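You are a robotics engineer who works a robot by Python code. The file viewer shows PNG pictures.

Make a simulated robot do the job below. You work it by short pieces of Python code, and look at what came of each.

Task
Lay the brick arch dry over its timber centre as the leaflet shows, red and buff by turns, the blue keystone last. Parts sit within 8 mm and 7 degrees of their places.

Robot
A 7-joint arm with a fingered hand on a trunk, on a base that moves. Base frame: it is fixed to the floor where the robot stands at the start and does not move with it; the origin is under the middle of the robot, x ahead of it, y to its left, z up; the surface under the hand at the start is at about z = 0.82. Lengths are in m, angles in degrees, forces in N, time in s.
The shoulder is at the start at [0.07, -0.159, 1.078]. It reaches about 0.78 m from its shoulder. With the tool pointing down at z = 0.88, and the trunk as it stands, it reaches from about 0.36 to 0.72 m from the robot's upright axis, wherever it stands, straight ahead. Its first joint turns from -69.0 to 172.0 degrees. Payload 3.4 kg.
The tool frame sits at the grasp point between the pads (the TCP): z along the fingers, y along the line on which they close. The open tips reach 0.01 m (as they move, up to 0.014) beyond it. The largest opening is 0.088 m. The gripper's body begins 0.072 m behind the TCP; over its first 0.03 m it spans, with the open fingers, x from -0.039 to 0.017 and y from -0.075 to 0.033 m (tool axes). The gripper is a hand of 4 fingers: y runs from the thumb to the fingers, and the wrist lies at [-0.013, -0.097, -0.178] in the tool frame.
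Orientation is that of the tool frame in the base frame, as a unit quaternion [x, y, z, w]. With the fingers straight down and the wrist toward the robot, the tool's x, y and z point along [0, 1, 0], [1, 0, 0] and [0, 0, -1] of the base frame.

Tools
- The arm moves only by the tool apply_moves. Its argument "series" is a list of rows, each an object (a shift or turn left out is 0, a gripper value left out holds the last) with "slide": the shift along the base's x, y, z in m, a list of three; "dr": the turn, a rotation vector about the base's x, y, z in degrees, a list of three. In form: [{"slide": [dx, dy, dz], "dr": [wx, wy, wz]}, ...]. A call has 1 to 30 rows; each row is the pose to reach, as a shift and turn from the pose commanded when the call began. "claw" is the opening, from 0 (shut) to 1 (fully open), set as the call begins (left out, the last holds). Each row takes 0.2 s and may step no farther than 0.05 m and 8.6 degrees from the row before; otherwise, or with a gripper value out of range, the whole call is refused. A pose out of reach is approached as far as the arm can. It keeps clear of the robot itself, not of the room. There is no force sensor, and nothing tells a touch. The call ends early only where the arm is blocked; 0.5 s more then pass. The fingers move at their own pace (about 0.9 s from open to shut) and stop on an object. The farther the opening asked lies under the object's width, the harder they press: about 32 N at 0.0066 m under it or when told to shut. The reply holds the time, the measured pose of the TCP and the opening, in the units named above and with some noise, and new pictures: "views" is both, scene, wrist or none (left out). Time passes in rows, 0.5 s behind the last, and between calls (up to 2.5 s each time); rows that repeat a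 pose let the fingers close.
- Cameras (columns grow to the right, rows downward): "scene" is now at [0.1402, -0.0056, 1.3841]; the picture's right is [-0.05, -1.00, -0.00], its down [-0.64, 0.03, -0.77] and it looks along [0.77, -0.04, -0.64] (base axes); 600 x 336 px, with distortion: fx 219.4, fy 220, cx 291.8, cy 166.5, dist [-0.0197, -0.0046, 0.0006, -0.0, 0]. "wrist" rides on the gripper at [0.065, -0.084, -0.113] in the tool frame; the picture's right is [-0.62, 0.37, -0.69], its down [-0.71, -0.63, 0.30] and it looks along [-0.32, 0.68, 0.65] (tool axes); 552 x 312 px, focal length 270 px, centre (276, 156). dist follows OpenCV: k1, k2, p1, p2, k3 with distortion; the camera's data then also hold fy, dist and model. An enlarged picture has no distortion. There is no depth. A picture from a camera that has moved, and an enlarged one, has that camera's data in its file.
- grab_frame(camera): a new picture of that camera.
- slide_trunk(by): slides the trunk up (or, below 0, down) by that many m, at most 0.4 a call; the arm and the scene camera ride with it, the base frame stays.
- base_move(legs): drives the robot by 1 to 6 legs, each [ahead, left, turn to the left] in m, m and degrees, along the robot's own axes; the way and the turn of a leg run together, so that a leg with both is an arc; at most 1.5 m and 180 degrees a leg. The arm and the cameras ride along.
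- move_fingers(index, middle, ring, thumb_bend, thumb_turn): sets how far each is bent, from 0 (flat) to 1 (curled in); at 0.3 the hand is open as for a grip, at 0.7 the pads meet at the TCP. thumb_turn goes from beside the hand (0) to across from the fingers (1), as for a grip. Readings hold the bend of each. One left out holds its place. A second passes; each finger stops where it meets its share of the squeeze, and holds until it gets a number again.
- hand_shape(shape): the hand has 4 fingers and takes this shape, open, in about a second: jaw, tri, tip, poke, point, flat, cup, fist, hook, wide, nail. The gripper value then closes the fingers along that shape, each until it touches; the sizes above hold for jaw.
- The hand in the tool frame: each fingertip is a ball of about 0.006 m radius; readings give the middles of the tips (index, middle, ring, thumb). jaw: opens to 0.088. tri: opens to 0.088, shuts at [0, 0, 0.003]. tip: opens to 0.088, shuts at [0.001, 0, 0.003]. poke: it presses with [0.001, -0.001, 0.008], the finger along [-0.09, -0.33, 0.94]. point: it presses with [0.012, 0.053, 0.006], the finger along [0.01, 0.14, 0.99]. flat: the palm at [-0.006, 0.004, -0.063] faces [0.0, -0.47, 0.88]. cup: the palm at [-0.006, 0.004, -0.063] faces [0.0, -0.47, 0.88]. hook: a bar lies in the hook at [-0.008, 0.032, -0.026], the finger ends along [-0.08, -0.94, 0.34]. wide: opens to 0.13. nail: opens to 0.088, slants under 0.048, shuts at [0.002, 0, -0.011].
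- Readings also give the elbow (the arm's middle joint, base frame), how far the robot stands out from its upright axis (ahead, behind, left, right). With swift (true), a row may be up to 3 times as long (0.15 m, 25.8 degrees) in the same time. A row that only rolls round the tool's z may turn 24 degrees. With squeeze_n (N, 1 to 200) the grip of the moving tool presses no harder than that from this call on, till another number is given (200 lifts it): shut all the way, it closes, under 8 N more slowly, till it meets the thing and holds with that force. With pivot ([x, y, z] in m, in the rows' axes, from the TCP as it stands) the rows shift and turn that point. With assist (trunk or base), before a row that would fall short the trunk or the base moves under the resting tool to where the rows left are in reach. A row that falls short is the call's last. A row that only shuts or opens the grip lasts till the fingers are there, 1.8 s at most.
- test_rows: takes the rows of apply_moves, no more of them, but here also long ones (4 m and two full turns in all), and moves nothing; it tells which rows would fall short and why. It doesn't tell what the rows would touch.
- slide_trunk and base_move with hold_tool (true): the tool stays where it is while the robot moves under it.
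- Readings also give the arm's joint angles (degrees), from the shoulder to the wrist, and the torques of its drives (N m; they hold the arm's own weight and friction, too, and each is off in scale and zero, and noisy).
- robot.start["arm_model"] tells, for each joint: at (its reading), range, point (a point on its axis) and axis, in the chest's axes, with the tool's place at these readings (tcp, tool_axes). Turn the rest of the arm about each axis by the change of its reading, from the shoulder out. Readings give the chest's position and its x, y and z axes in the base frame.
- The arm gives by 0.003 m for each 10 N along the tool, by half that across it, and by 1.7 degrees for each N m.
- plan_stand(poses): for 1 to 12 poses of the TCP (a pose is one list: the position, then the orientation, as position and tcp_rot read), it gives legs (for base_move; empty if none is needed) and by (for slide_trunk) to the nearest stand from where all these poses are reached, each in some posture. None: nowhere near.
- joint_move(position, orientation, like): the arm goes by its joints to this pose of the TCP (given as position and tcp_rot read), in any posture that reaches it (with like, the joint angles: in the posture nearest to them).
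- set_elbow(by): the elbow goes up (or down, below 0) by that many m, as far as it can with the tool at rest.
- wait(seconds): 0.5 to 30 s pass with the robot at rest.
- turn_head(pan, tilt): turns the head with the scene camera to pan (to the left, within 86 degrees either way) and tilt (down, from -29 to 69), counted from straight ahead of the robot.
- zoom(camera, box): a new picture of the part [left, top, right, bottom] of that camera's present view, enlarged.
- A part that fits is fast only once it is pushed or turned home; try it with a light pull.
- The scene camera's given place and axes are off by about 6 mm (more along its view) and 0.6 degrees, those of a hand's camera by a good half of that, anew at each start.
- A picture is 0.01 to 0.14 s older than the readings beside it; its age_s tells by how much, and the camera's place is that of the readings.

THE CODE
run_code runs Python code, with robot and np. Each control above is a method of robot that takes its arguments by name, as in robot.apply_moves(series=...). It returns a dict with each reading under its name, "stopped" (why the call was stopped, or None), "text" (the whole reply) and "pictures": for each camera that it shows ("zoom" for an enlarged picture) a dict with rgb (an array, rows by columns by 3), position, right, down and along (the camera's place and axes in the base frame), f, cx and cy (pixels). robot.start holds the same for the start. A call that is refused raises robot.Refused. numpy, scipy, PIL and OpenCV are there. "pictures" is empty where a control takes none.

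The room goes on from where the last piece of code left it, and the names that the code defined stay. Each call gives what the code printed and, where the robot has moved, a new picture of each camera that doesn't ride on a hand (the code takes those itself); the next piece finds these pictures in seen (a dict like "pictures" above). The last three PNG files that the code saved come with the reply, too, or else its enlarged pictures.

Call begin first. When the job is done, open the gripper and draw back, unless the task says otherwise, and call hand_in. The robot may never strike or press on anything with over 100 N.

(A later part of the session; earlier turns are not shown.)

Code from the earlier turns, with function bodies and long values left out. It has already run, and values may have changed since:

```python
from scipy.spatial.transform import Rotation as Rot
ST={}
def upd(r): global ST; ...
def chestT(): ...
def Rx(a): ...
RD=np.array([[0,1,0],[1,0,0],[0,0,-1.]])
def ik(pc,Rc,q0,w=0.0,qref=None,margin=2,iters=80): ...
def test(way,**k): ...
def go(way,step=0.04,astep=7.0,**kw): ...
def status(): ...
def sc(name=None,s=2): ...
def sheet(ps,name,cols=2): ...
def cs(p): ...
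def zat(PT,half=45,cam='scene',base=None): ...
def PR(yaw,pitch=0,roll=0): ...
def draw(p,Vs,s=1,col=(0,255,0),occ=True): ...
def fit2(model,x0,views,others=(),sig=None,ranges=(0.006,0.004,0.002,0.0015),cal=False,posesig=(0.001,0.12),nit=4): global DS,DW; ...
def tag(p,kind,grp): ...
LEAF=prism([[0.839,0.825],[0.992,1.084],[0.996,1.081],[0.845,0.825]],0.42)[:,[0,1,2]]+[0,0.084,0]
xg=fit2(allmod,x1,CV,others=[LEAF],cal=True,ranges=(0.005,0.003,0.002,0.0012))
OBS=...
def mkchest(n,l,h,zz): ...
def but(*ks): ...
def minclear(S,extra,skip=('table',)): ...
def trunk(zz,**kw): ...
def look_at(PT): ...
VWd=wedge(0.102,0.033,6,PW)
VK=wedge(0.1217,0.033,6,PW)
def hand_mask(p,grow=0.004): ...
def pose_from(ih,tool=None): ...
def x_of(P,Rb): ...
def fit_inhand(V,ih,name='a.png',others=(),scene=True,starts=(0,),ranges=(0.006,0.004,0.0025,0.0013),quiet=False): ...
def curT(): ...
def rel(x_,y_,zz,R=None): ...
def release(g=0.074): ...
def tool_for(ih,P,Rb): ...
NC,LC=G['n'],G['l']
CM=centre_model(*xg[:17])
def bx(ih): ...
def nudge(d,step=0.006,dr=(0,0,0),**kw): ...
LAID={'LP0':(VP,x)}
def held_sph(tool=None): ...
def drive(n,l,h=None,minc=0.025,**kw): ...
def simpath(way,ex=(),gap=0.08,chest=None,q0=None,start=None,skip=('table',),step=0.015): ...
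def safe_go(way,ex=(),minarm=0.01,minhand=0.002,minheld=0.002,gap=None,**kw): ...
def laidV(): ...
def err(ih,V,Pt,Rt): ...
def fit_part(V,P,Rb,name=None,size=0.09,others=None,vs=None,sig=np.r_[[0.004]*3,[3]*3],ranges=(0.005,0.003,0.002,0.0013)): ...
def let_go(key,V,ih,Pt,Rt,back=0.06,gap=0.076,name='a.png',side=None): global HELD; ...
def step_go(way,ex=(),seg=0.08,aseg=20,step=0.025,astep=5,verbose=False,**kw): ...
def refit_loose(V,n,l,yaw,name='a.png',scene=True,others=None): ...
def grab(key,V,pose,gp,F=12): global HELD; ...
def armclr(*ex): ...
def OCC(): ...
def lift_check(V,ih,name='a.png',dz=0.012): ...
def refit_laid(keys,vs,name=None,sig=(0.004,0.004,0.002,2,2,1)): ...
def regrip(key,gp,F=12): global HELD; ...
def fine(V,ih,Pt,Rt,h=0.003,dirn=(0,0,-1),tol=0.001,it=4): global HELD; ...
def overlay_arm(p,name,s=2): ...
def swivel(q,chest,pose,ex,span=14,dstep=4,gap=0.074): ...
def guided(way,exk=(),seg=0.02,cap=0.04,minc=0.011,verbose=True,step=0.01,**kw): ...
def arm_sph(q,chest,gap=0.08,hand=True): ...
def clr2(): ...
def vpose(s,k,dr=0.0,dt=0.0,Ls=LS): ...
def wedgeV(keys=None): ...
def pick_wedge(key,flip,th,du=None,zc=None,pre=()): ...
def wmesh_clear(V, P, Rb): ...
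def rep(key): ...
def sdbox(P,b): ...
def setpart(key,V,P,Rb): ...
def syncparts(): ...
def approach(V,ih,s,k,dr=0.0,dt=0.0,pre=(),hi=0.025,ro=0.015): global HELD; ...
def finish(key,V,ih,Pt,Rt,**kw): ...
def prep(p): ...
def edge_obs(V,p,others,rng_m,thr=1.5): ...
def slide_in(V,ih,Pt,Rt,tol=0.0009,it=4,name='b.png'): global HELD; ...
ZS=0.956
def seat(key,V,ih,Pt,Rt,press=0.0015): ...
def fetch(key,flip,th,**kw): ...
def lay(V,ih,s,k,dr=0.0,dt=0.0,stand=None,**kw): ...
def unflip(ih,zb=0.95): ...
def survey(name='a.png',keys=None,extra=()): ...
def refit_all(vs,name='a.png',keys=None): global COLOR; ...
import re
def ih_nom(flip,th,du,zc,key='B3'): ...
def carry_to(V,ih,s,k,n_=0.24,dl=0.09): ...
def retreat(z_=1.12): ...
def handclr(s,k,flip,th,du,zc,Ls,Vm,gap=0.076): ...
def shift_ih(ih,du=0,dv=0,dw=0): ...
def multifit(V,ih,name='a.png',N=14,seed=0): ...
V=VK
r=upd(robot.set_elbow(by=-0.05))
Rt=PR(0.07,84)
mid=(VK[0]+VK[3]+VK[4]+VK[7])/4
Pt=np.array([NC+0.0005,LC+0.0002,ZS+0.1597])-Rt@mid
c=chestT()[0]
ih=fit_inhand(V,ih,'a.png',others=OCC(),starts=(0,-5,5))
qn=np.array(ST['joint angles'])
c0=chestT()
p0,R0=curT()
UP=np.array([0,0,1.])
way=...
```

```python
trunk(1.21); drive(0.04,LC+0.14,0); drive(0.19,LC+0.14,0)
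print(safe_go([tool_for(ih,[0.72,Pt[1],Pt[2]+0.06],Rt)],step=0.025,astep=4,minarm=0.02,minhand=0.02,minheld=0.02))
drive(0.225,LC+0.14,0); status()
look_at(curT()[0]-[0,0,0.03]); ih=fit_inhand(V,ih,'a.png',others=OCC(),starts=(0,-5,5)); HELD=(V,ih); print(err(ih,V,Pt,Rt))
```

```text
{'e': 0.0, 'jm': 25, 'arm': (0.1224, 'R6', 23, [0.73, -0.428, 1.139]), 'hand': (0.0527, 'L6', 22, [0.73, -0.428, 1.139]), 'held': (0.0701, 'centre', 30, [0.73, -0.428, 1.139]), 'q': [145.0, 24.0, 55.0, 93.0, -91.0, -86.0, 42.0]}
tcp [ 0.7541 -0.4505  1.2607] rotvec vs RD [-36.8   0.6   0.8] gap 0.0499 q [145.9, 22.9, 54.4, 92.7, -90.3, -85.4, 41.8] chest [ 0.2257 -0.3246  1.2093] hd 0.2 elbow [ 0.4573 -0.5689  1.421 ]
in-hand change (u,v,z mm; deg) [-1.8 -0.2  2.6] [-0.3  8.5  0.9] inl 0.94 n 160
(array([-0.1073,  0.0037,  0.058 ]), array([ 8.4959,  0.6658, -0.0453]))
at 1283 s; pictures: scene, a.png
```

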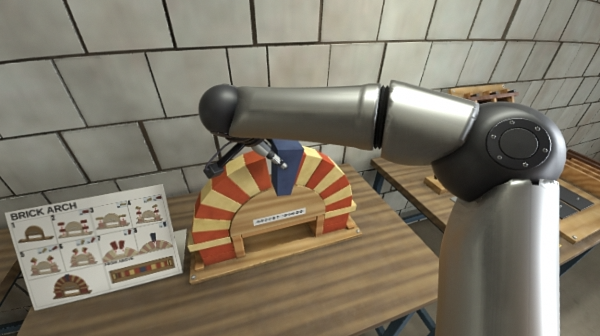

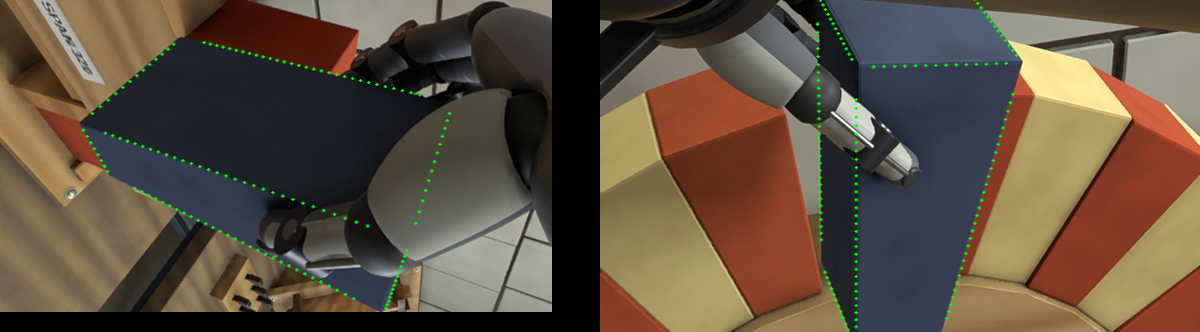

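```python
piv_t=np.array([0,0,0.003]); gb=ih[1].T@(piv_t-ih[0]); print('grip point in brick frame',gb.round(4))
p,R=curT(); G=Pt+Rt@gb; print('grip target',G)
ch=chestT(); hd=HELD; HELD=None
for a in (-4,0,4,8,12):
    Ra=Rx(-a)@R; pa=G-Ra@piv_t
    q,e=ik(ch[1].T@(pa-ch[0]),ch[1].T@Ra,np.array(ST['joint angles']))
    out=[]
    for gap in (0.05,0.074):
        S=arm_sph(q,ch,gap); out.append((minclear(S[:26],but(),('table',)),minclear(S[26:],but(),('table',)),minclear(S[26:38],but(),('table',))))
    print(a,Rot.from_matrix(Ra@RD.T).as_rotvec(degrees=True).round(1),q.round(0),out)
HELD=hd
```

```text
grip point in brick frame [ 0.0183 -0.0002  0.0372]
grip target [ 0.863  -0.4518  1.1983]
Traceback (most recent call last):
  File "code174", line 9, in <module>
    S=arm_sph(q,ch,gap); out.append((minclear(S[:26],but(),('table',)),minclear(S[26:],but(),('table',)),minclear(S[26:38],but(),('table',))))
                                     ~~~~~~~~^^^^^^^^^^^^^^^^^^^^^^^^^
  File "code36", line 14, in minclear
    c=clear(S,extra,skip); k=min(c,key=lambda k:c[k].min()); return round(float(c[k].min()),4),k,int(c[k].argmin())
  File "code35", line 35, in clear
    out={k:sdbox(S[:,:3],b)-S[:,3] for k,b in {**OBS,**extra}.items() if k not in skip}; out['centre']=sdcentre(S[:,:3])-S[:,3]; return out
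                                                                                                       ~~~~~~~~^^^^^^^^^
  File "code35", line 13, in sdcentre
    r=np.hypot(P[:,1]-G['l'],np.maximum(P[:,2]-G['zs'],0))-0.1602; d=np.abs(P[:,0]-G['n'])-0.034
                      ~^^^^^
IndexError: only integers, slices (`:`), ellipsis (`...`), numpy.newaxis (`None`) and integer or boolean arrays are valid indices
at 1283 s; pictures: none, as the robot has not moved
```

```python
HELD=hd; GP=G.copy()
import linecache
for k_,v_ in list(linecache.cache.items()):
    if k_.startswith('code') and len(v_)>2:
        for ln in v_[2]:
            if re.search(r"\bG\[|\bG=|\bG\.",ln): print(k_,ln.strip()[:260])
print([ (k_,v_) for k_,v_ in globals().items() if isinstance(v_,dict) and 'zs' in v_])
```

```text
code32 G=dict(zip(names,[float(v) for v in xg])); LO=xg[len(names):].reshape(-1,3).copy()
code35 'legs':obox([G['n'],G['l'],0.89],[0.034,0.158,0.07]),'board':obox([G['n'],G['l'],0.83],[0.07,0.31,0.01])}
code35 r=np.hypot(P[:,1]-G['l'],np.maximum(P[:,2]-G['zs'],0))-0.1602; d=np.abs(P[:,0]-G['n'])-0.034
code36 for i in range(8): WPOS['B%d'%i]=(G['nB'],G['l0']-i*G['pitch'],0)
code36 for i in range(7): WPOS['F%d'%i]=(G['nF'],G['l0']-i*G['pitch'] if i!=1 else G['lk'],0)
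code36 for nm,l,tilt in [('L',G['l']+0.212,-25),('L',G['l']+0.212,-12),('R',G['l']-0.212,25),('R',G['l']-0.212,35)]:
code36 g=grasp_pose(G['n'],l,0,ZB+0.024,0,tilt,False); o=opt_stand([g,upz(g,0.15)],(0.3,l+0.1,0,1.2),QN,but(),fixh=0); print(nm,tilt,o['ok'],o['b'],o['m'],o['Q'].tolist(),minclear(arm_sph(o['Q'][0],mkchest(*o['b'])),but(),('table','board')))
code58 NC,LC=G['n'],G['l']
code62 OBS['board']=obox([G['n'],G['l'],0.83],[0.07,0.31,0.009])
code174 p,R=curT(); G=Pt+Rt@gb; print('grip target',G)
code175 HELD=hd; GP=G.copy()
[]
at 1283 s; pictures: none, as the robot has not moved
```

```python
print(OBS['legs'], np.round(xg[:14],4) if 'xg' in globals() else None)
G=dict(n=NC,l=LC,zs=ZS)
ch=chestT()
for a in (-4,0,4,8,12):
    Ra=Rx(-a)@R; pa=GP-Ra@piv_t
    q,e=ik(ch[1].T@(pa-ch[0]),ch[1].T@Ra,np.array(ST['joint angles']))
    out=[]
    for gap in (0.05,0.074):
        S=arm_sph(q,ch,gap); out.append((minclear(S[:26],but(),('table',)),minclear(S[26:],but(),('table',)),minclear(S[26:38],but(),('table',))))
    print(a,Rot.from_matrix(Ra@RD.T).as_rotvec(degrees=True).round(1),q.round(0),out)
print(HELD is not None)
```

```text
(array([ 0.8627, -0.4643,  0.89  ]), array([0.034, 0.158, 0.07 ]), array([[1., 0., 0.],
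       [0., 1., 0.],
       [0., 0., 1.]])) [ 0.8627 -0.4643  0.8208  0.0642  0.6193  0.1399  0.0156  0.2638  0.0274  0.0778  0.0133  0.1571  0.0264  0.0676]
-4 [-32.9   0.5   0.9] [128.  15.  53.  67. -93. -74.  35.] [((0.0535, 'L5', 23), (0.0009, 'L6', 13), (0.0354, 'L6', 3)), ((0.0535, 'L5', 23), (0.0051, 'L6', 14), (0.0354, 'L6', 3))]
0 [-36.9   0.5   0.9] [128.  13.  51.  67. -95. -75.  35.] [((0.0524, 'L5', 23), (0.0009, 'L6', 13), (0.0332, 'L6', 3)), ((0.0524, 'L5', 23), (0.0047, 'L6', 14), (0.0332, 'L6', 3))]
4 [-40.9   0.5   0.9] [128.  11.  50.  66. -96. -77.  34.] [((0.0511, 'L5', 23), (0.0009, 'L6', 13), (0.0307, 'L6', 3)), ((0.0511, 'L5', 23), (0.0047, 'L6', 14), (0.0307, 'L6', 3))]
8 [-44.9   0.6   0.9] [128.   9.  49.  66. -98. -78.  34.] [((0.0493, 'L6', 25), (0.0008, 'L6', 13), (0.028, 'L6', 3)), ((0.0493, 'L6', 25), (0.0047, 'L6', 14), (0.028, 'L6', 3))]
12 [-48.9   0.6   0.8] [127.   7.  47.  66. -99. -79.  33.] [((0.0456, 'L4', 24), (0.0008, 'L6', 13), (0.0242, 'L5', 3)), ((0.0456, 'L4', 24), (0.0047, 'L6', 14), (0.0242, 'L5', 3))]
True
at 1283 s; pictures: none, as the robot has not moved
```

```python
def slotgap(P,Rb):
    # lateral gaps (left,right) of the keystone edges in the slot
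    W=VK@Rb.T+P; pts=np.vstack([W[a]+(W[b]-W[a])*t for a,b in((0,1),(3,2),(4,5),(7,6)) for t in np.linspace(0,1,40)]); pts=pts[pts[:,2]<ZS+0.261]
    zz=pts[:,2]-ZS; Lf=LC+0.0195+(zz-0.1592)*0.1055; Rf=LC-0.019-(zz-0.1595)*0.1037
    return round(float((Lf-pts[:,1]).min()),4),round(float((pts[:,1]-Rf).min()),4)
ih=fit_inhand(V,ih,None,others=OCC(),starts=(0,-3,3)); HELD=(V,ih); p,R=curT()
def at(pp): return pp+R@ih[0],R@ih[1]
pe=np.array([0.775,p[1],GP[2]+0.07]); a_,b_=slotgap(*at(pe)); pe[1]+=(a_-b_)/2; print(pe,slotgap(*at(pe)))
print(safe_go([(pe,R)],step=0.012,minheld=0.005)); look_at(curT()[0]-[0,0,0.03])
ih=fit_inhand(V,ih,'a.png',others=OCC(),starts=(0,-3,3)); HELD=(V,ih); print(x_of(*pose_from(ih)),slotgap(*pose_from(ih)),ST['fingertips'])
```

```text
in-hand change (u,v,z mm; deg) [-0.  -0.   0.1] [-0.   0.1  0. ] inl 0.97 n 158
[ 0.775  -0.4593  1.2683] (0.0071, 0.0071)
{'e': 0.0, 'jm': 25, 'arm': (0.1312, 'L6', 23, [0.775, -0.459, 1.268]), 'hand': (0.0429, 'L6', 12, [0.775, -0.459, 1.268]), 'held': (0.0323, 'R6', 18, [0.775, -0.459, 1.268]), 'q': [144.0, 22.0, 54.0, 87.0, -91.0, -84.0, 38.0]}
in-hand change (u,v,z mm; deg) [-0.6  0.   0.5] [-0.   1.6  0.1] inl 0.97 n 159
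[ 0.7738 -0.4921  1.2378  3.0696 73.8644 -3.1991] (0.0053, 0.008) [[0.0059, 0.0308, 0.0037], [-0.0089, 0.031, 0.0029], [-0.0241, 0.0322, 0.0013], [0.0008, -0.0333, 0.0022]]
at 1284 s; pictures: scene, a.png
```

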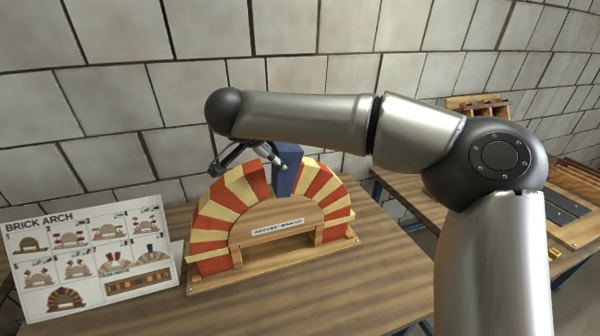

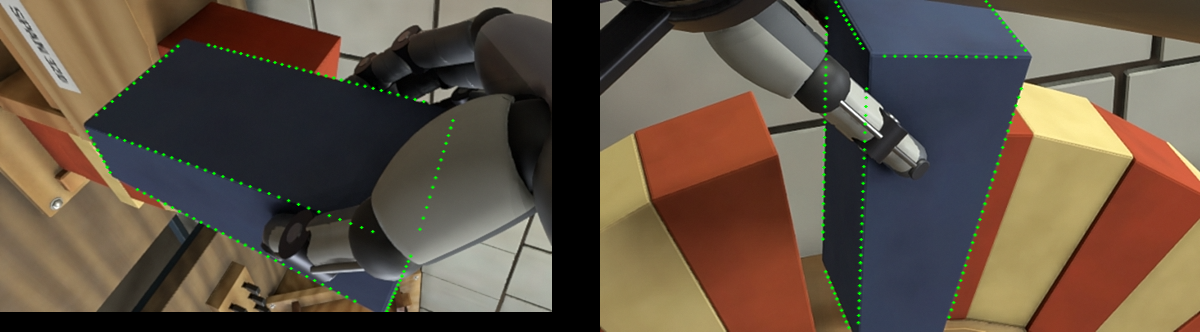

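```python
p,R=curT(); pe=np.array([0.785,p[1],GP[2]+0.097]); a_,b_=slotgap(*at(pe)); pe[1]+=(a_-b_)/2-0.001; print(pe,slotgap(*at(pe)))
pf=pe.copy(); pf[0]=GP[0]
print(simpath([(pe,R),(pf,R)],(),0.05), test([(pe,R),(pf,R)])[:80])
safe_go([(pe,R)],step=0.012,minheld=0.005)
ih=fit_inhand(V,ih,None,others=OCC(),starts=(0,-3,3)); HELD=(V,ih); a_,b_=slotgap(*pose_from(ih)); print(x_of(*pose_from(ih)),a_,b_)
assert min(a_,b_)>0.007
p,R=curT(); pf=np.array([GP[0],p[1]+(a_-b_)/2-0.0005,p[2]]); print(safe_go([(pf,R)],step=0.012,minheld=0.005))
look_at(curT()[0]-[0,0,0.04]); ih=fit_inhand(V,ih,'a.png',others=OCC(),starts=(0,-3,3)); HELD=(V,ih); print(x_of(*pose_from(ih)),slotgap(*pose_from(ih))); status()
```

```text
[ 0.785  -0.4645  1.2953] (0.013, 0.0109)
{'e': 0.0001, 'jm': 26, 'arm': (0.1243, 'L4', 24, [0.863, -0.464, 1.295]), 'hand': (0.0508, 'L6', 12, [0.779, -0.462, 1.282]), 'held': (0.0125, 'R6', 6, [0.811, -0.464, 1.295]), 'q': [132.0, 10.0, 54.0, 51.0, -89.0, -81.0, 19.0]} every row is in reach
fingertips at the last pose, as now bent (base frame): [[0
in-hand change (u,v,z mm; deg) [-0.7 -0.1  1.3] [-0.6  1.3 -0.6] inl 0.97 n 153
[ 0.7835 -0.4952  1.2642  0.6967 72.5754 -1.4612] 0.0098 0.0135
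{'e': 0.0001, 'jm': 27, 'arm': (0.1246, 'L4', 24, [0.863, -0.467, 1.296]), 'hand': (0.0589, 'R6', 12, [0.797, -0.465, 1.296]), 'held': (0.0113, 'L6', 52, [0.81, -0.465, 1.296]), 'q': [132.0, 10.0, 54.0, 52.0, -89.0, -80.0, 19.0]}
in-hand change (u,v,z mm; deg) [-1.  -0.2  0.9] [-0.2  3.2  0.6] inl 0.94 n 150
[ 0.864  -0.4965  1.2635  2.2308 69.3724 -3.2908] (0.0085, 0.0148)
tcp [ 0.8649 -0.4669  1.2968] rotvec vs RD [-36.9   0.7   0.8] gap 0.0498 q [131.9, 9.2, 53.9, 50.3, -88.8, -80.5, 18.1] chest [ 0.2254 -0.3238  1.2093] hd 0.2 elbow [ 0.5153 -0.5037  1.3853]
at 1288 s; pictures: scene, a.png
```

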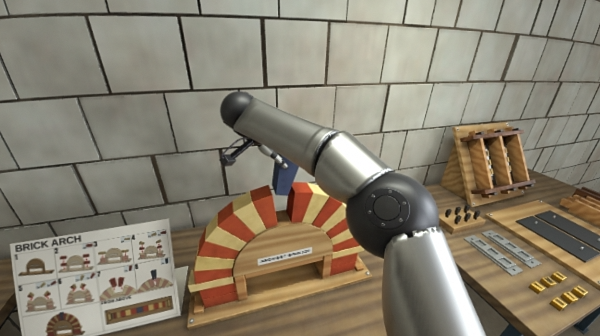

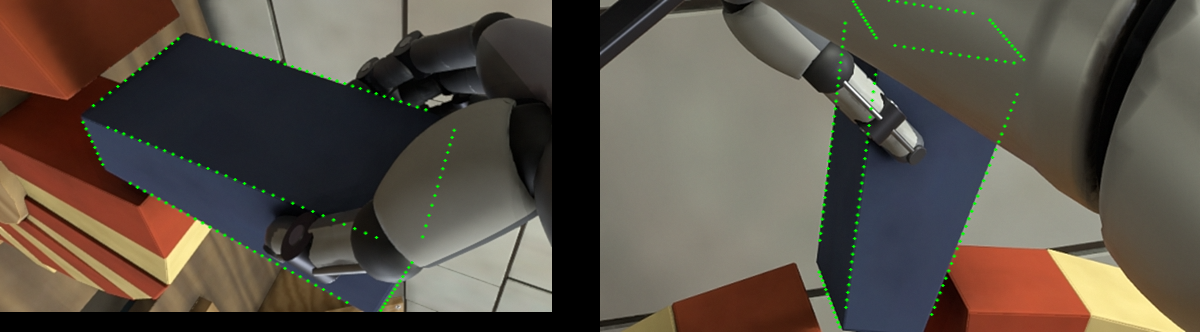

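```python
p,R=curT(); gb=ih[1].T@(piv_t-ih[0]); print(gb.round(4)); GP=Pt+Rt@gb; pa=GP-R@piv_t; print(pa)
def guided_pose(pp,a0):
    g_=pp+R@piv_t
    for a in np.arange(a0,90,0.25):
        Rb=PR(0,a); s_=slotgap(g_-Rb@gb,Rb)
        if s_[0]>=0: return a,s_
    return None
path=[p+[0,0,-0.015],np.array([pa[0],p[1]+0.004,p[2]-0.03]),np.array([pa[0],pa[1]-0.004,pa[2]+0.045]),pa+[0,-0.0005,0.025],pa+[0,0,0.01],pa]
a0=69
for pp in path: r_=guided_pose(pp,a0); a0=r_[0]; print(pp.round(4),r_)
print(go([(pp,R,0.006) for pp in path[:4]],step=0.006))
# refit from the predicted guided pose
a=guided_pose(curT()[0],69)[0]; p,R=curT(); Rb=PR(0,a); Pp=p+R@piv_t-Rb@gb; ih=(R.T@(Pp-p),R.T@Rb)
look_at(curT()[0]-[0,0,0.03]); ih=fit_inhand(V,ih,'a.png',others=OCC(),starts=(0,-3,3)); HELD=(V,ih); print(x_of(*pose_from(ih)),slotgap(*pose_from(ih)),err(ih,V,Pt,Rt),ST['fingertips'])
```

```text
[ 0.0192 -0.0002  0.0369]
[ 0.8631 -0.4505  1.2016]
[ 0.8649 -0.4669  1.2818] (np.float64(69.0), (0.0068, 0.0101))
[ 0.8631 -0.4629  1.2668] (np.float64(69.0), (0.0012, 0.0085))
[ 0.8631 -0.4545  1.2466] (np.float64(76.0), (0.0002, 0.0066))
[ 0.8631 -0.451   1.2266] (np.float64(80.0), (0.0002, 0.0049))
[ 0.8631 -0.4505  1.2116] (np.float64(81.5), (0.0003, 0.0032))
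[ 0.8631 -0.4505  1.2016] (np.float64(82.0), (-0.0, 0.0018))
True
in-hand change (u,v,z mm; deg) [ 0.9 -1.5  0.2] [-1.4 -0.7  1.6] inl 1.00 n 77
[  0.861   -0.4861   1.199   10.0742  80.3249 -11.3189] (0.0006, 0.0041) (array([-0.0017,  0.0008,  0.0242]), array([ 3.5068,  1.8586, -1.2148])) [[0.0059, 0.0311, 0.0044], [-0.008, 0.0312, 0.0038], [-0.0237, 0.0319, 0.0003], [-0.001, -0.0332, 0.0024]]
at 1293 s; pictures: scene, a.png
```

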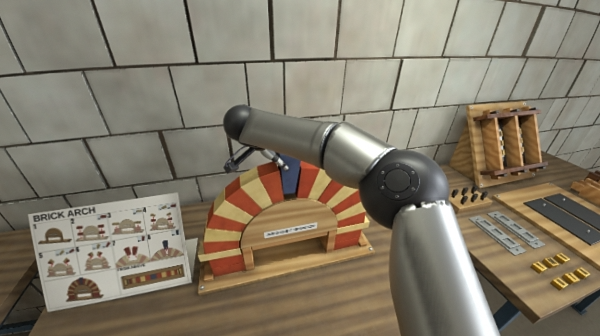

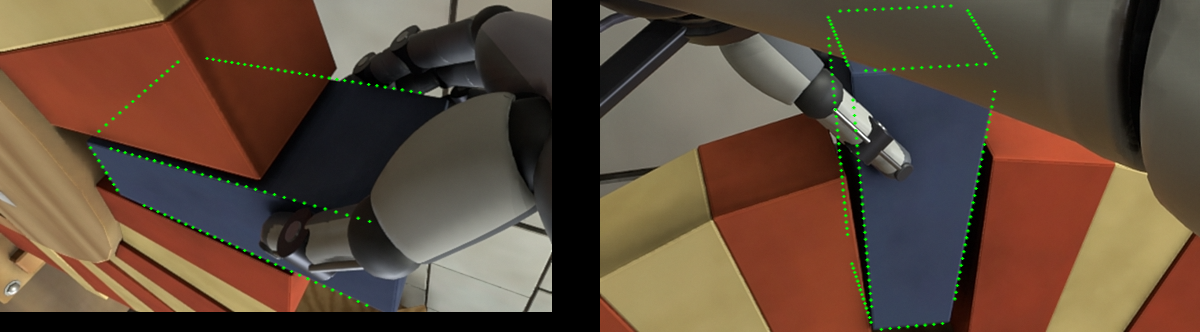

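```python
p,R=curT(); e,ea=err(ih,V,Pt,Rt); gb=ih[1].T@(piv_t-ih[0]); GP=Pt+Rt@gb
R2=Rot.from_rotvec(np.radians([0,-ea[1]*0.8,-ea[2]*0.8])).as_matrix()@R; pa=GP-R2@piv_t; print(gb.round(4),pa,p)
print(go([(pa+[0,0,0.006],R2,0.004)],step=0.004,astep=1))
a=guided_pose(curT()[0],75)[0]; p,R=curT(); Rb=PR(0,a); Pp=p+R@piv_t-Rb@gb; ih=(R.T@(Pp-p),R.T@Rb)
ih=fit_inhand(V,ih,'a.png',others=OCC(),starts=(0,-2,2),ranges=(0.004,0.0025,0.0013)); HELD=(V,ih); print(slotgap(*pose_from(ih)),err(ih,V,Pt,Rt),ST['fingertips'],ST['joint torques'])
```

```text
[0.0185 0.0004 0.0365] [ 0.8635 -0.4508  1.2008] [ 0.8629 -0.4514  1.2256]
True
in-hand change (u,v,z mm; deg) [ 1.2 -0.5  0. ] [-0.1 -0.1 -0.4] inl 1.00 n 58
(0.0005, 0.0026) (array([-0.0011,  0.0007,  0.0076]), array([ 2.358 , -0.3971, -0.2122])) [[0.0054, 0.0308, 0.0039], [-0.0093, 0.0304, 0.0044], [-0.0229, 0.0306, 0.001], [0.0016, -0.0322, 0.0032]] [16.44, -0.04, 4.08, -5.09, -0.89, 0.43, 0.21]
at 1295 s; pictures: scene, a.png
```

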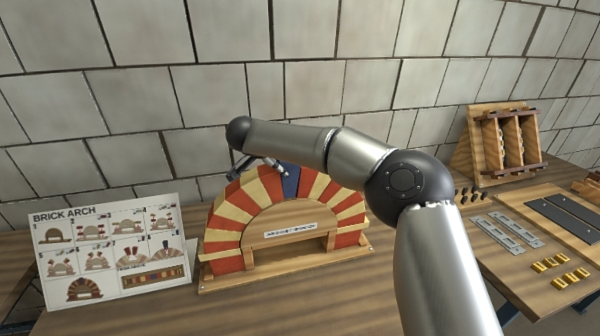

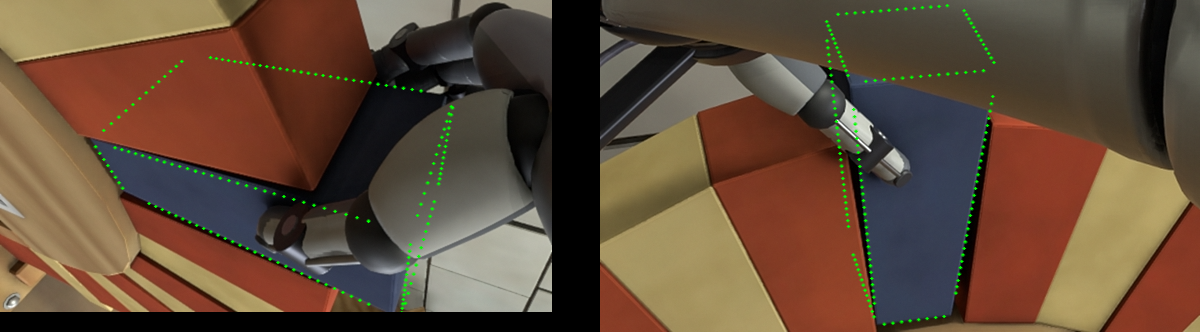

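```python
tq=np.array(ST['joint torques']); nudge([0.0008,0,-0.0078],0.002)
ih=fit_inhand(V,ih,'a.png',others=OCC(),starts=(0,-2,2),ranges=(0.003,0.002,0.0013)); HELD=(V,ih); print(slotgap(*pose_from(ih)),err(ih,V,Pt,Rt),ST['fingertips'],(np.array(ST['joint torques'])-tq).round(1)); status()
```

```text
in-hand change (u,v,z mm; deg) [ 0.2  0.  -0.4] [-0.  -1.1  0.5] inl 1.00 n 49
(-0.0011, 0.0047) (array([-0.0031,  0.0028,  0.0014]), array([ 1.2409, -0.0985, -0.076 ])) [[0.0054, 0.0308, 0.0039], [-0.0091, 0.0309, 0.0038], [-0.0226, 0.0329, 0.0004], [-0.0002, -0.032, 0.0017]] [-4.7  0.2 -1.6  1.   0.7 -0.6  0. ]
tcp [ 0.8608 -0.4483  1.2014] rotvec vs RD [-37.2  -1.2   1.1] gap 0.0502 q [129.5, 12.6, 49.6, 68.7, -95.0, -73.6, 36.4] chest [ 0.2236 -0.3245  1.2084] hd 0.2 elbow [ 0.5209 -0.5202  1.3716]
at 1296 s; pictures: scene, a.png
```

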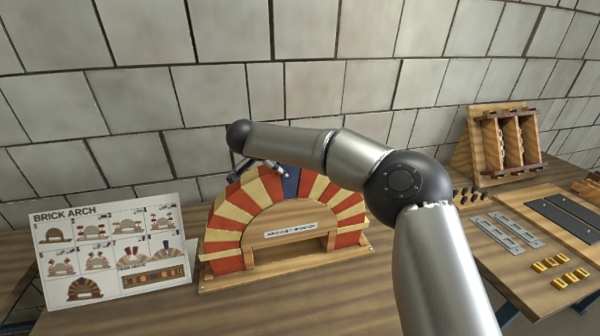

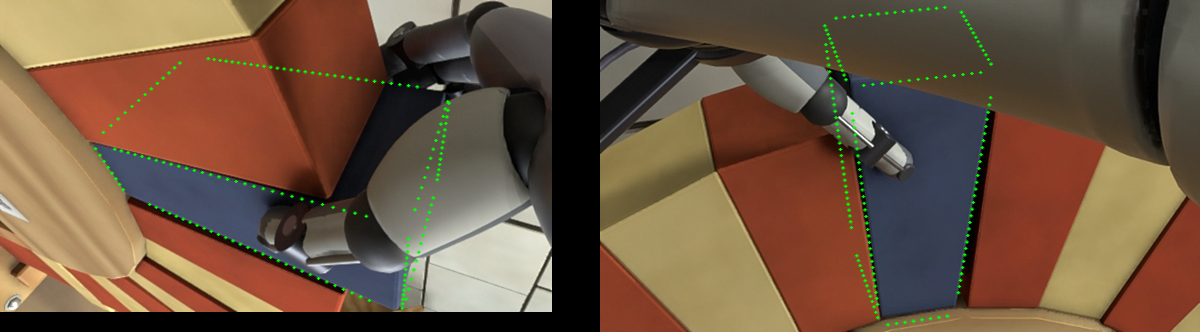

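```python
P,Rb=pose_from(ih); release(0.076); HELD=None; status()
setpart('K7',VK,Pt,Rt); p,R=curT(); d=np.array([0,0.012,0.075]); s_=simpath([(p+d,R)],(),0.076,step=0.005); print(s_, test([(p+d,R)])[:60])
assert s_['hand'][0]>0.001
nudge(d,0.01); status()
look_at(Pt); P,Rb=fit_part(VK,Pt,Rt,'a.png'); c=VK.mean(0); print((P+Rb@c-Pt-Rt@c)*1000,Rot.from_matrix(Rb@Rt.T).as_rotvec(degrees=True),fit2.inl,fit2.n)
```

```text
tcp [ 0.8646 -0.4503  1.1989] rotvec vs RD [-37.   -1.1   1. ] gap 0.0763 q [129.2, 12.6, 49.4, 68.6, -95.0, -73.3, 36.5] chest [ 0.2236 -0.3249  1.2083] hd 0.2 elbow [ 0.5195 -0.5202  1.372 ]
{'e': 0.0002, 'jm': 30, 'arm': (0.0356, 'K7', 23, [0.865, -0.45, 1.204]), 'hand': (0.0033, 'K7', 27, [0.865, -0.45, 1.204]), 'held': (1,), 'q': [131.0, 7.0, 53.0, 54.0, -90.0, -79.0, 25.0]} every row is in reach
fingertips at the last pose, as now be
tcp [ 0.8641 -0.4376  1.2731] rotvec vs RD [-37.1  -1.2   1.7] gap 0.0763 q [131.7, 8.1, 53.5, 56.0, -90.1, -78.7, 24.9] chest [ 0.2237 -0.3248  1.2086] hd 0.2 elbow [ 0.5162 -0.4987  1.3853]
[0.4357 0.1378 0.5533] [-0.3057  0.4865 -0.3702] 0.6060606060606061 33
at 1301 s; pictures: scene, a.png
```

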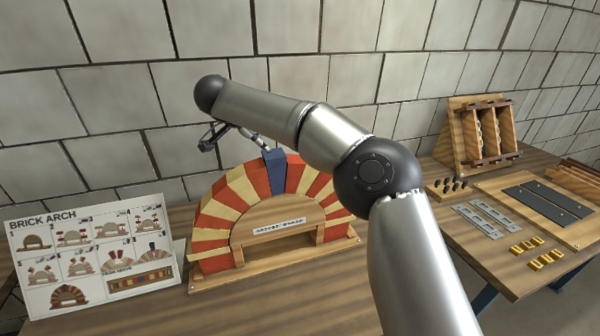

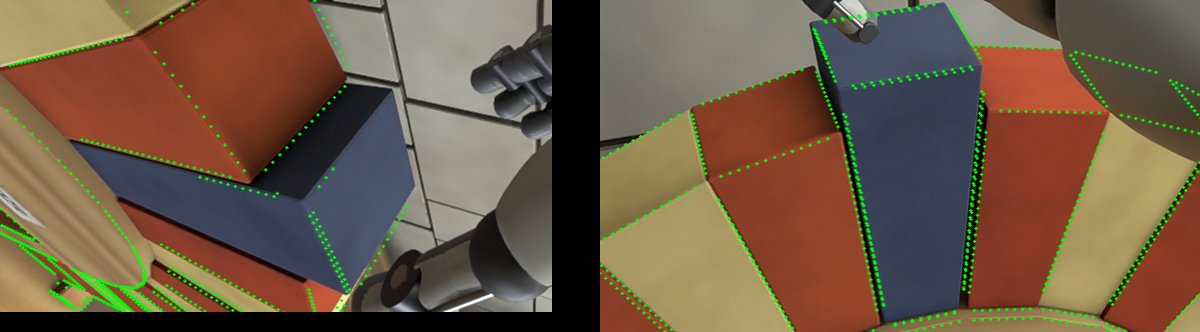

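```python
setpart('K7',VK,Pt,Rt); syncparts()
retreat(); status()
drive(0.19,chestT()[0][1],0); drive(0.19,LC,0); safe_go([rel(0.42,-0.42,1.12)])
def survey2():
    vs=survey(); b=cs(sc()); p=zat([NC-0.03,LC,1.195],48,base=b); p['kind']=1; m=hand_mask(p); p=tag(p,1,1); p['mask']=m; vs.append(p); return vs
vsA=survey2()
_rep=rep
def rep(key):
    if key!='K7': return _rep(key)
    V,x=LAID[key]; P,Rb=np.array(x[:3]),PR(*x[3:]); Pt_,Rt_=vpose(-1,7,Ls=0.1217); c=V.mean(0); e=(P+Rb@c)-(Pt_+Rt_@c)
    return np.r_[e[0],e[2],e[1]]*1000,Rot.from_matrix(Rb@Rt_.T).as_rotvec(degrees=True)
print(LAID['K7'][1])
refit_all(vsA)
```

```text
tcp [ 0.7025 -0.4642  1.1187] rotvec vs RD [ 0.3  0.  -0.4] gap 0.0763 q [142.1, 55.3, 48.8, 123.0, -98.9, -61.5, 67.3] chest [ 0.2251 -0.3255  1.2096] hd 0.2 elbow [ 0.4201 -0.6992  1.3373]
[ 0.8633 -0.4869  1.1762  0.07   84.     -0.    ]
inl 0.97 n 2074
LP0 [ 0.001   0.2098  0.8379 -0.0838  0.1325 -0.1301]
LP1 [ 0.0009  0.2104  0.8819  0.7892  0.3484 -0.3246]
RP0 [ 0.0009 -0.2099  0.8387 -0.3603  0.538   0.2782]
RP1 [ 0.001  -0.2111  0.8831 -0.2522  0.4072  0.3598]
LI [ 0.0023  0.2247  0.9243 -2.1612  0.0721  1.8159]
RI [ 0.0003 -0.2226  0.9269  0.4848  0.1512  2.9218]
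R0 n,rad,tan [-0.7 -0.   0.2] [-0.4 -1.6 -0.5]
L0 n,rad,tan [ 0.9  3.2 -1.8] [ 0.3 -1.1 -0.7]
R1 n,rad,tan [ 0.1  0.2 -0.6] [ 0.2 -0.4 -0.1]
L1 n,rad,tan [ 1.7  1.  -3. ] [ 0.1 -1.9 -0.9]
R2 n,rad,tan [-1.5 -1.  -0.4] [-0.4 -0.   0.1]
L2 n,rad,tan [ 0.5 -1.2 -1.5] [ 0.1 -0.6  0.3]
R3 n,rad,tan [ 0.5 -1.1 -1.2] [-0.6 -0.3 -1.4]
L3 n,rad,tan [ 2.1 -1.4 -3.8] [ 0.1 -1.1 -1.3]
R4 n,rad,tan [ 0.  -1.6 -1.8] [-0.1  0.2 -0.3]
L4 n,rad,tan [ 1.3 -1.7 -2.7] [ 0.2 -1.5 -1.7]
R5 n,rad,tan [ 2.1 -1.7 -1.7] [-0.1 -0.1  0.1]
L5 n,rad,tan [ 4.1 -2.4 -3. ] [-0.4 -0.4 -2.2]
L6 n,rad,tan [ 0.7 -1.4 -2.5] [ 0.  -0.  -0.2]
R6 n,rad,tan [ 1.  -1.4 -2. ] [-0.2 -0.3 -0.5]
K7 n,rad,tan [ 0.5 -0.5  1.6] [-0.1 -0.2  0.1]
at 1311 s; pictures: scene, a.png
```

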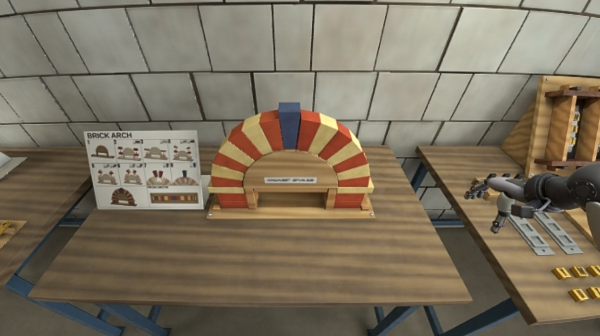

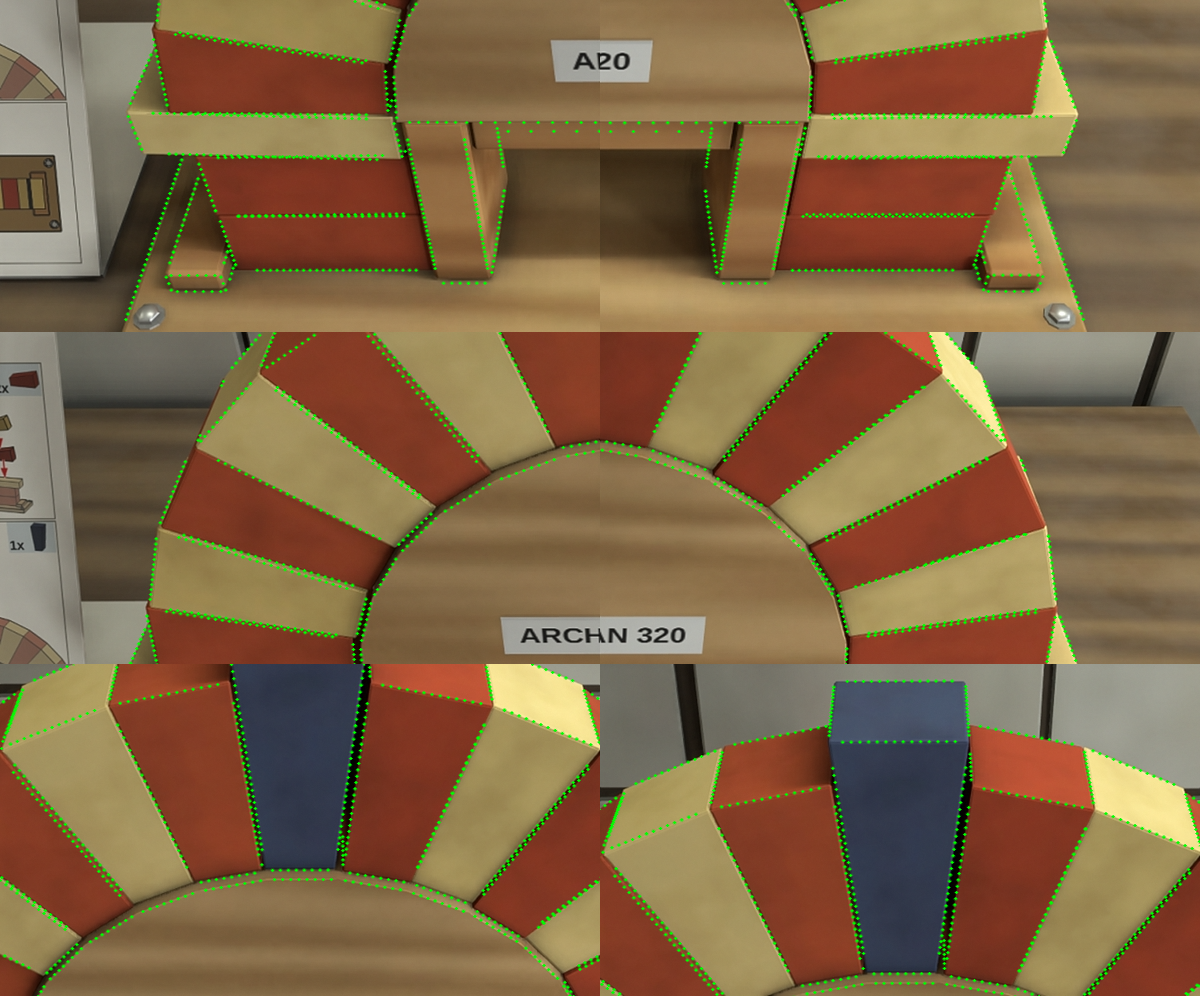

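```python
safe_go([rel(0.36,-0.36,1.12)])
drive(0.19,LC+0.42,0); vsB=survey2()
lc=LEAF.mean(0); look_at(lc); b=cs(sc()); pl=zat(lc,75,base=b)
from PIL import Image
Image.fromarray(pl['rgb']).resize((1200,int(1200*pl['rgb'].shape[0]/pl['rgb'].shape[1])),Image.LANCZOS).save('c.png')
look_at([NC,LC,1.03]); b=cs(sc()); pa_=zat([NC,LC,1.02],110,base=b); Image.fromarray(pa_['rgb']).resize((1200,int(1200*pa_['rgb'].shape[0]/pa_['rgb'].shape[1])),Image.LANCZOS).save('b.png')
status()
```

```text
tcp [ 0.5527 -0.4158  1.1187] rotvec vs RD [0.3 0.1 0.4] gap 0.0763 q [147.6, 113.7, 65.0, 127.4, -100.0, -90.2, 15.3] chest [ 0.1886 -0.0554  1.2072] hd 0.2 elbow [ 0.2245 -0.4774  1.1264]
at 1320 s; pictures: scene, c.png, b.png
```

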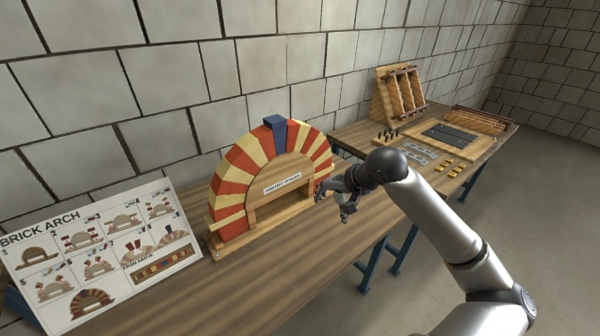

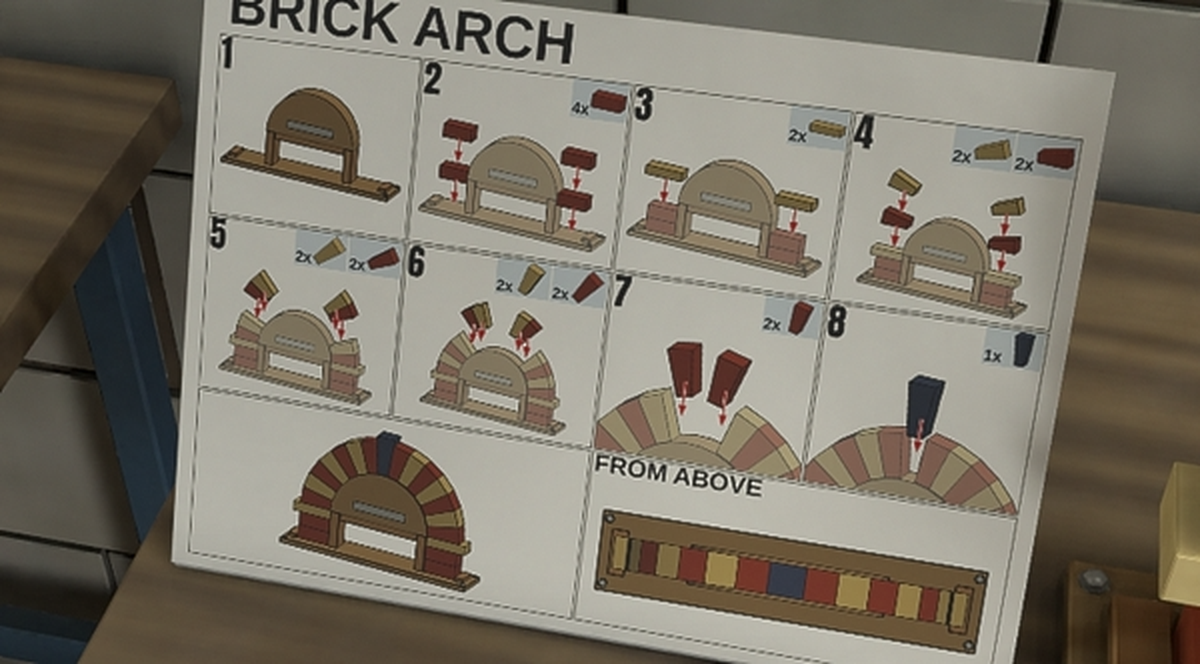

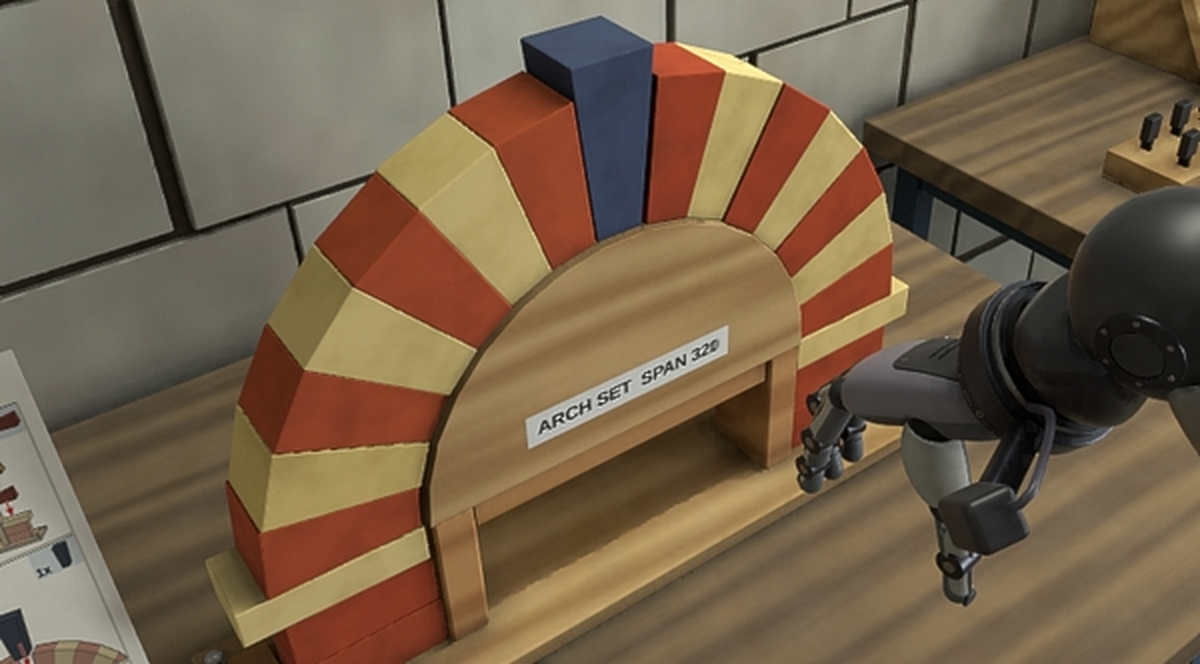

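```python
drive(0.12,chestT()[0][1],0); drive(0.12,LC-0.33,0); vsC=survey2()
look_at([NC,LC,1.03]); b=cs(sc()); pa_=zat([NC,LC,1.02],110,base=b); Image.fromarray(pa_['rgb']).resize((1200,int(1200*pa_['rgb'].shape[0]/pa_['rgb'].shape[1])),Image.LANCZOS).save('b.png')
def regroup(vs,g):
    out=[]
    for p_ in vs:
        q_=dict(p_)
        for kk in ('grp','group','gid'):
            if kk in q_: q_[kk]=g
        out.append(q_)
    return out
print([k_ for k_ in vsA[0].keys()])
```

```text
['position', 'right', 'down', 'along', 'f', 'cx', 'cy', 'age_s', 'rgb', 'st', 'kind', 'grp', 'mask', 'lab', 'chr']
at 1329 s; pictures: scene, b.png
```

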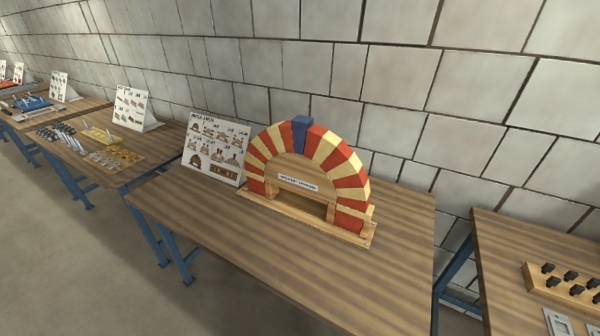

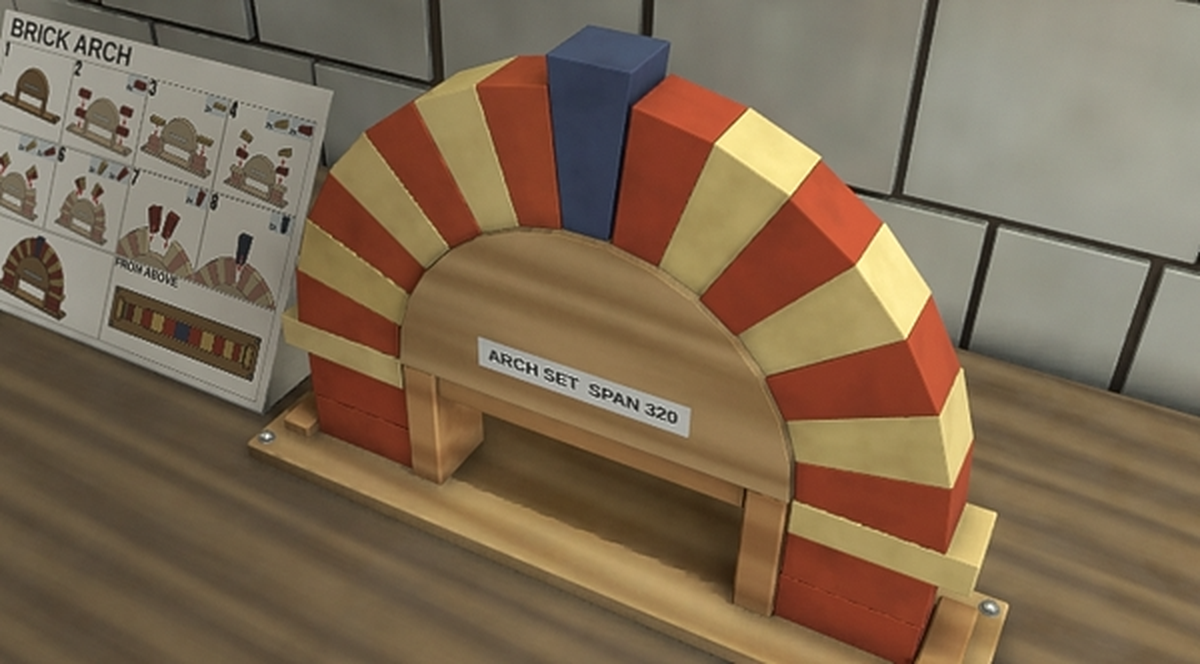

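```python
OLD=dict(LAID)
for k_ in LAID:
    if k_[1].isdigit() and k_!='K7':
        P_,R_=vpose(1 if k_[0]=='L' else -1,int(k_[1]),-0.0007,-0.001); LAID[k_]=(VWd,x_of(P_,R_))
allv=regroup(vsA,1)+regroup(vsB,2)+regroup(vsC,3)
refit_laid(list(LAID),allv,None,sig=(0.004,0.004,0.004,2.5,2.5,2.5)); syncparts()
sheet([draw(p_,laidV()+CM) for p_ in fit2.cams[6:8]+fit2.cams[8:10]+fit2.cams[12:16]],'a.png')
for k_ in LAID:
    if k_[1].isdigit(): r_=rep(k_); print(k_,'n,rad,tan mm',r_[0].round(1),'|%.1f|'%np.linalg.norm(r_[0]),'deg %.1f'%np.linalg.norm(r_[1]))
    else: print(k_,(LAID[k_][1]-[NC,LC,0,0,0,0]).round(4))
```

```text
inl 0.91 n 7570
LP0 [ 0.0016  0.2098  0.8379  0.1446 -0.1323 -0.1708]
LP1 [0.0024 0.2113 0.8807 0.9387 0.0311 0.0398]
RP0 [ 0.0017 -0.2107  0.8382 -0.5472  0.5706  0.1288]
RP1 [ 0.0022 -0.2119  0.8821 -0.6848  0.354   0.5026]
LI [ 0.0023  0.2241  0.926  -1.4731 -0.1786  3.5594]
RI [ 0.0016 -0.2235  0.9264  0.9058 -0.3456  3.5666]
R0 n,rad,tan mm [ 1.2  0.7 -1.4] |1.9| deg 1.6
L0 n,rad,tan mm [ 0.7  2.6 -0.9] |2.8| deg 1.3
R1 n,rad,tan mm [ 0.5  0.2 -0.9] |1.0| deg 0.4
L1 n,rad,tan mm [ 0.2  0.9 -1. ] |1.3| deg 2.1
R2 n,rad,tan mm [-0.8 -0.8 -0.9] |1.4| deg 1.2
L2 n,rad,tan mm [ 1.2 -0.7 -1.7] |2.2| deg 0.8
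R3 n,rad,tan mm [ 0.6 -0.8 -1.1] |1.5| deg 1.1
L3 n,rad,tan mm [ 0.7 -1.  -2. ] |2.4| deg 2.1
R4 n,rad,tan mm [-0.1 -1.5 -1.8] |2.4| deg 0.3
L4 n,rad,tan mm [ 0.8 -1.2 -2.1] |2.6| deg 2.1
R5 n,rad,tan mm [ 2.2 -1.4 -1.9] |3.2| deg 0.3
L5 n,rad,tan mm [ 1.7 -0.8 -1.6] |2.5| deg 2.3
L6 n,rad,tan mm [ 1.4 -1.4 -2.2] |2.9| deg 1.1
R6 n,rad,tan mm [ 1.2 -1.5 -2. ] |2.8| deg 0.5
K7 n,rad,tan mm [ 1.9 -1.   1.4] |2.5| deg 0.2
at 1329 s; pictures: a.png
```

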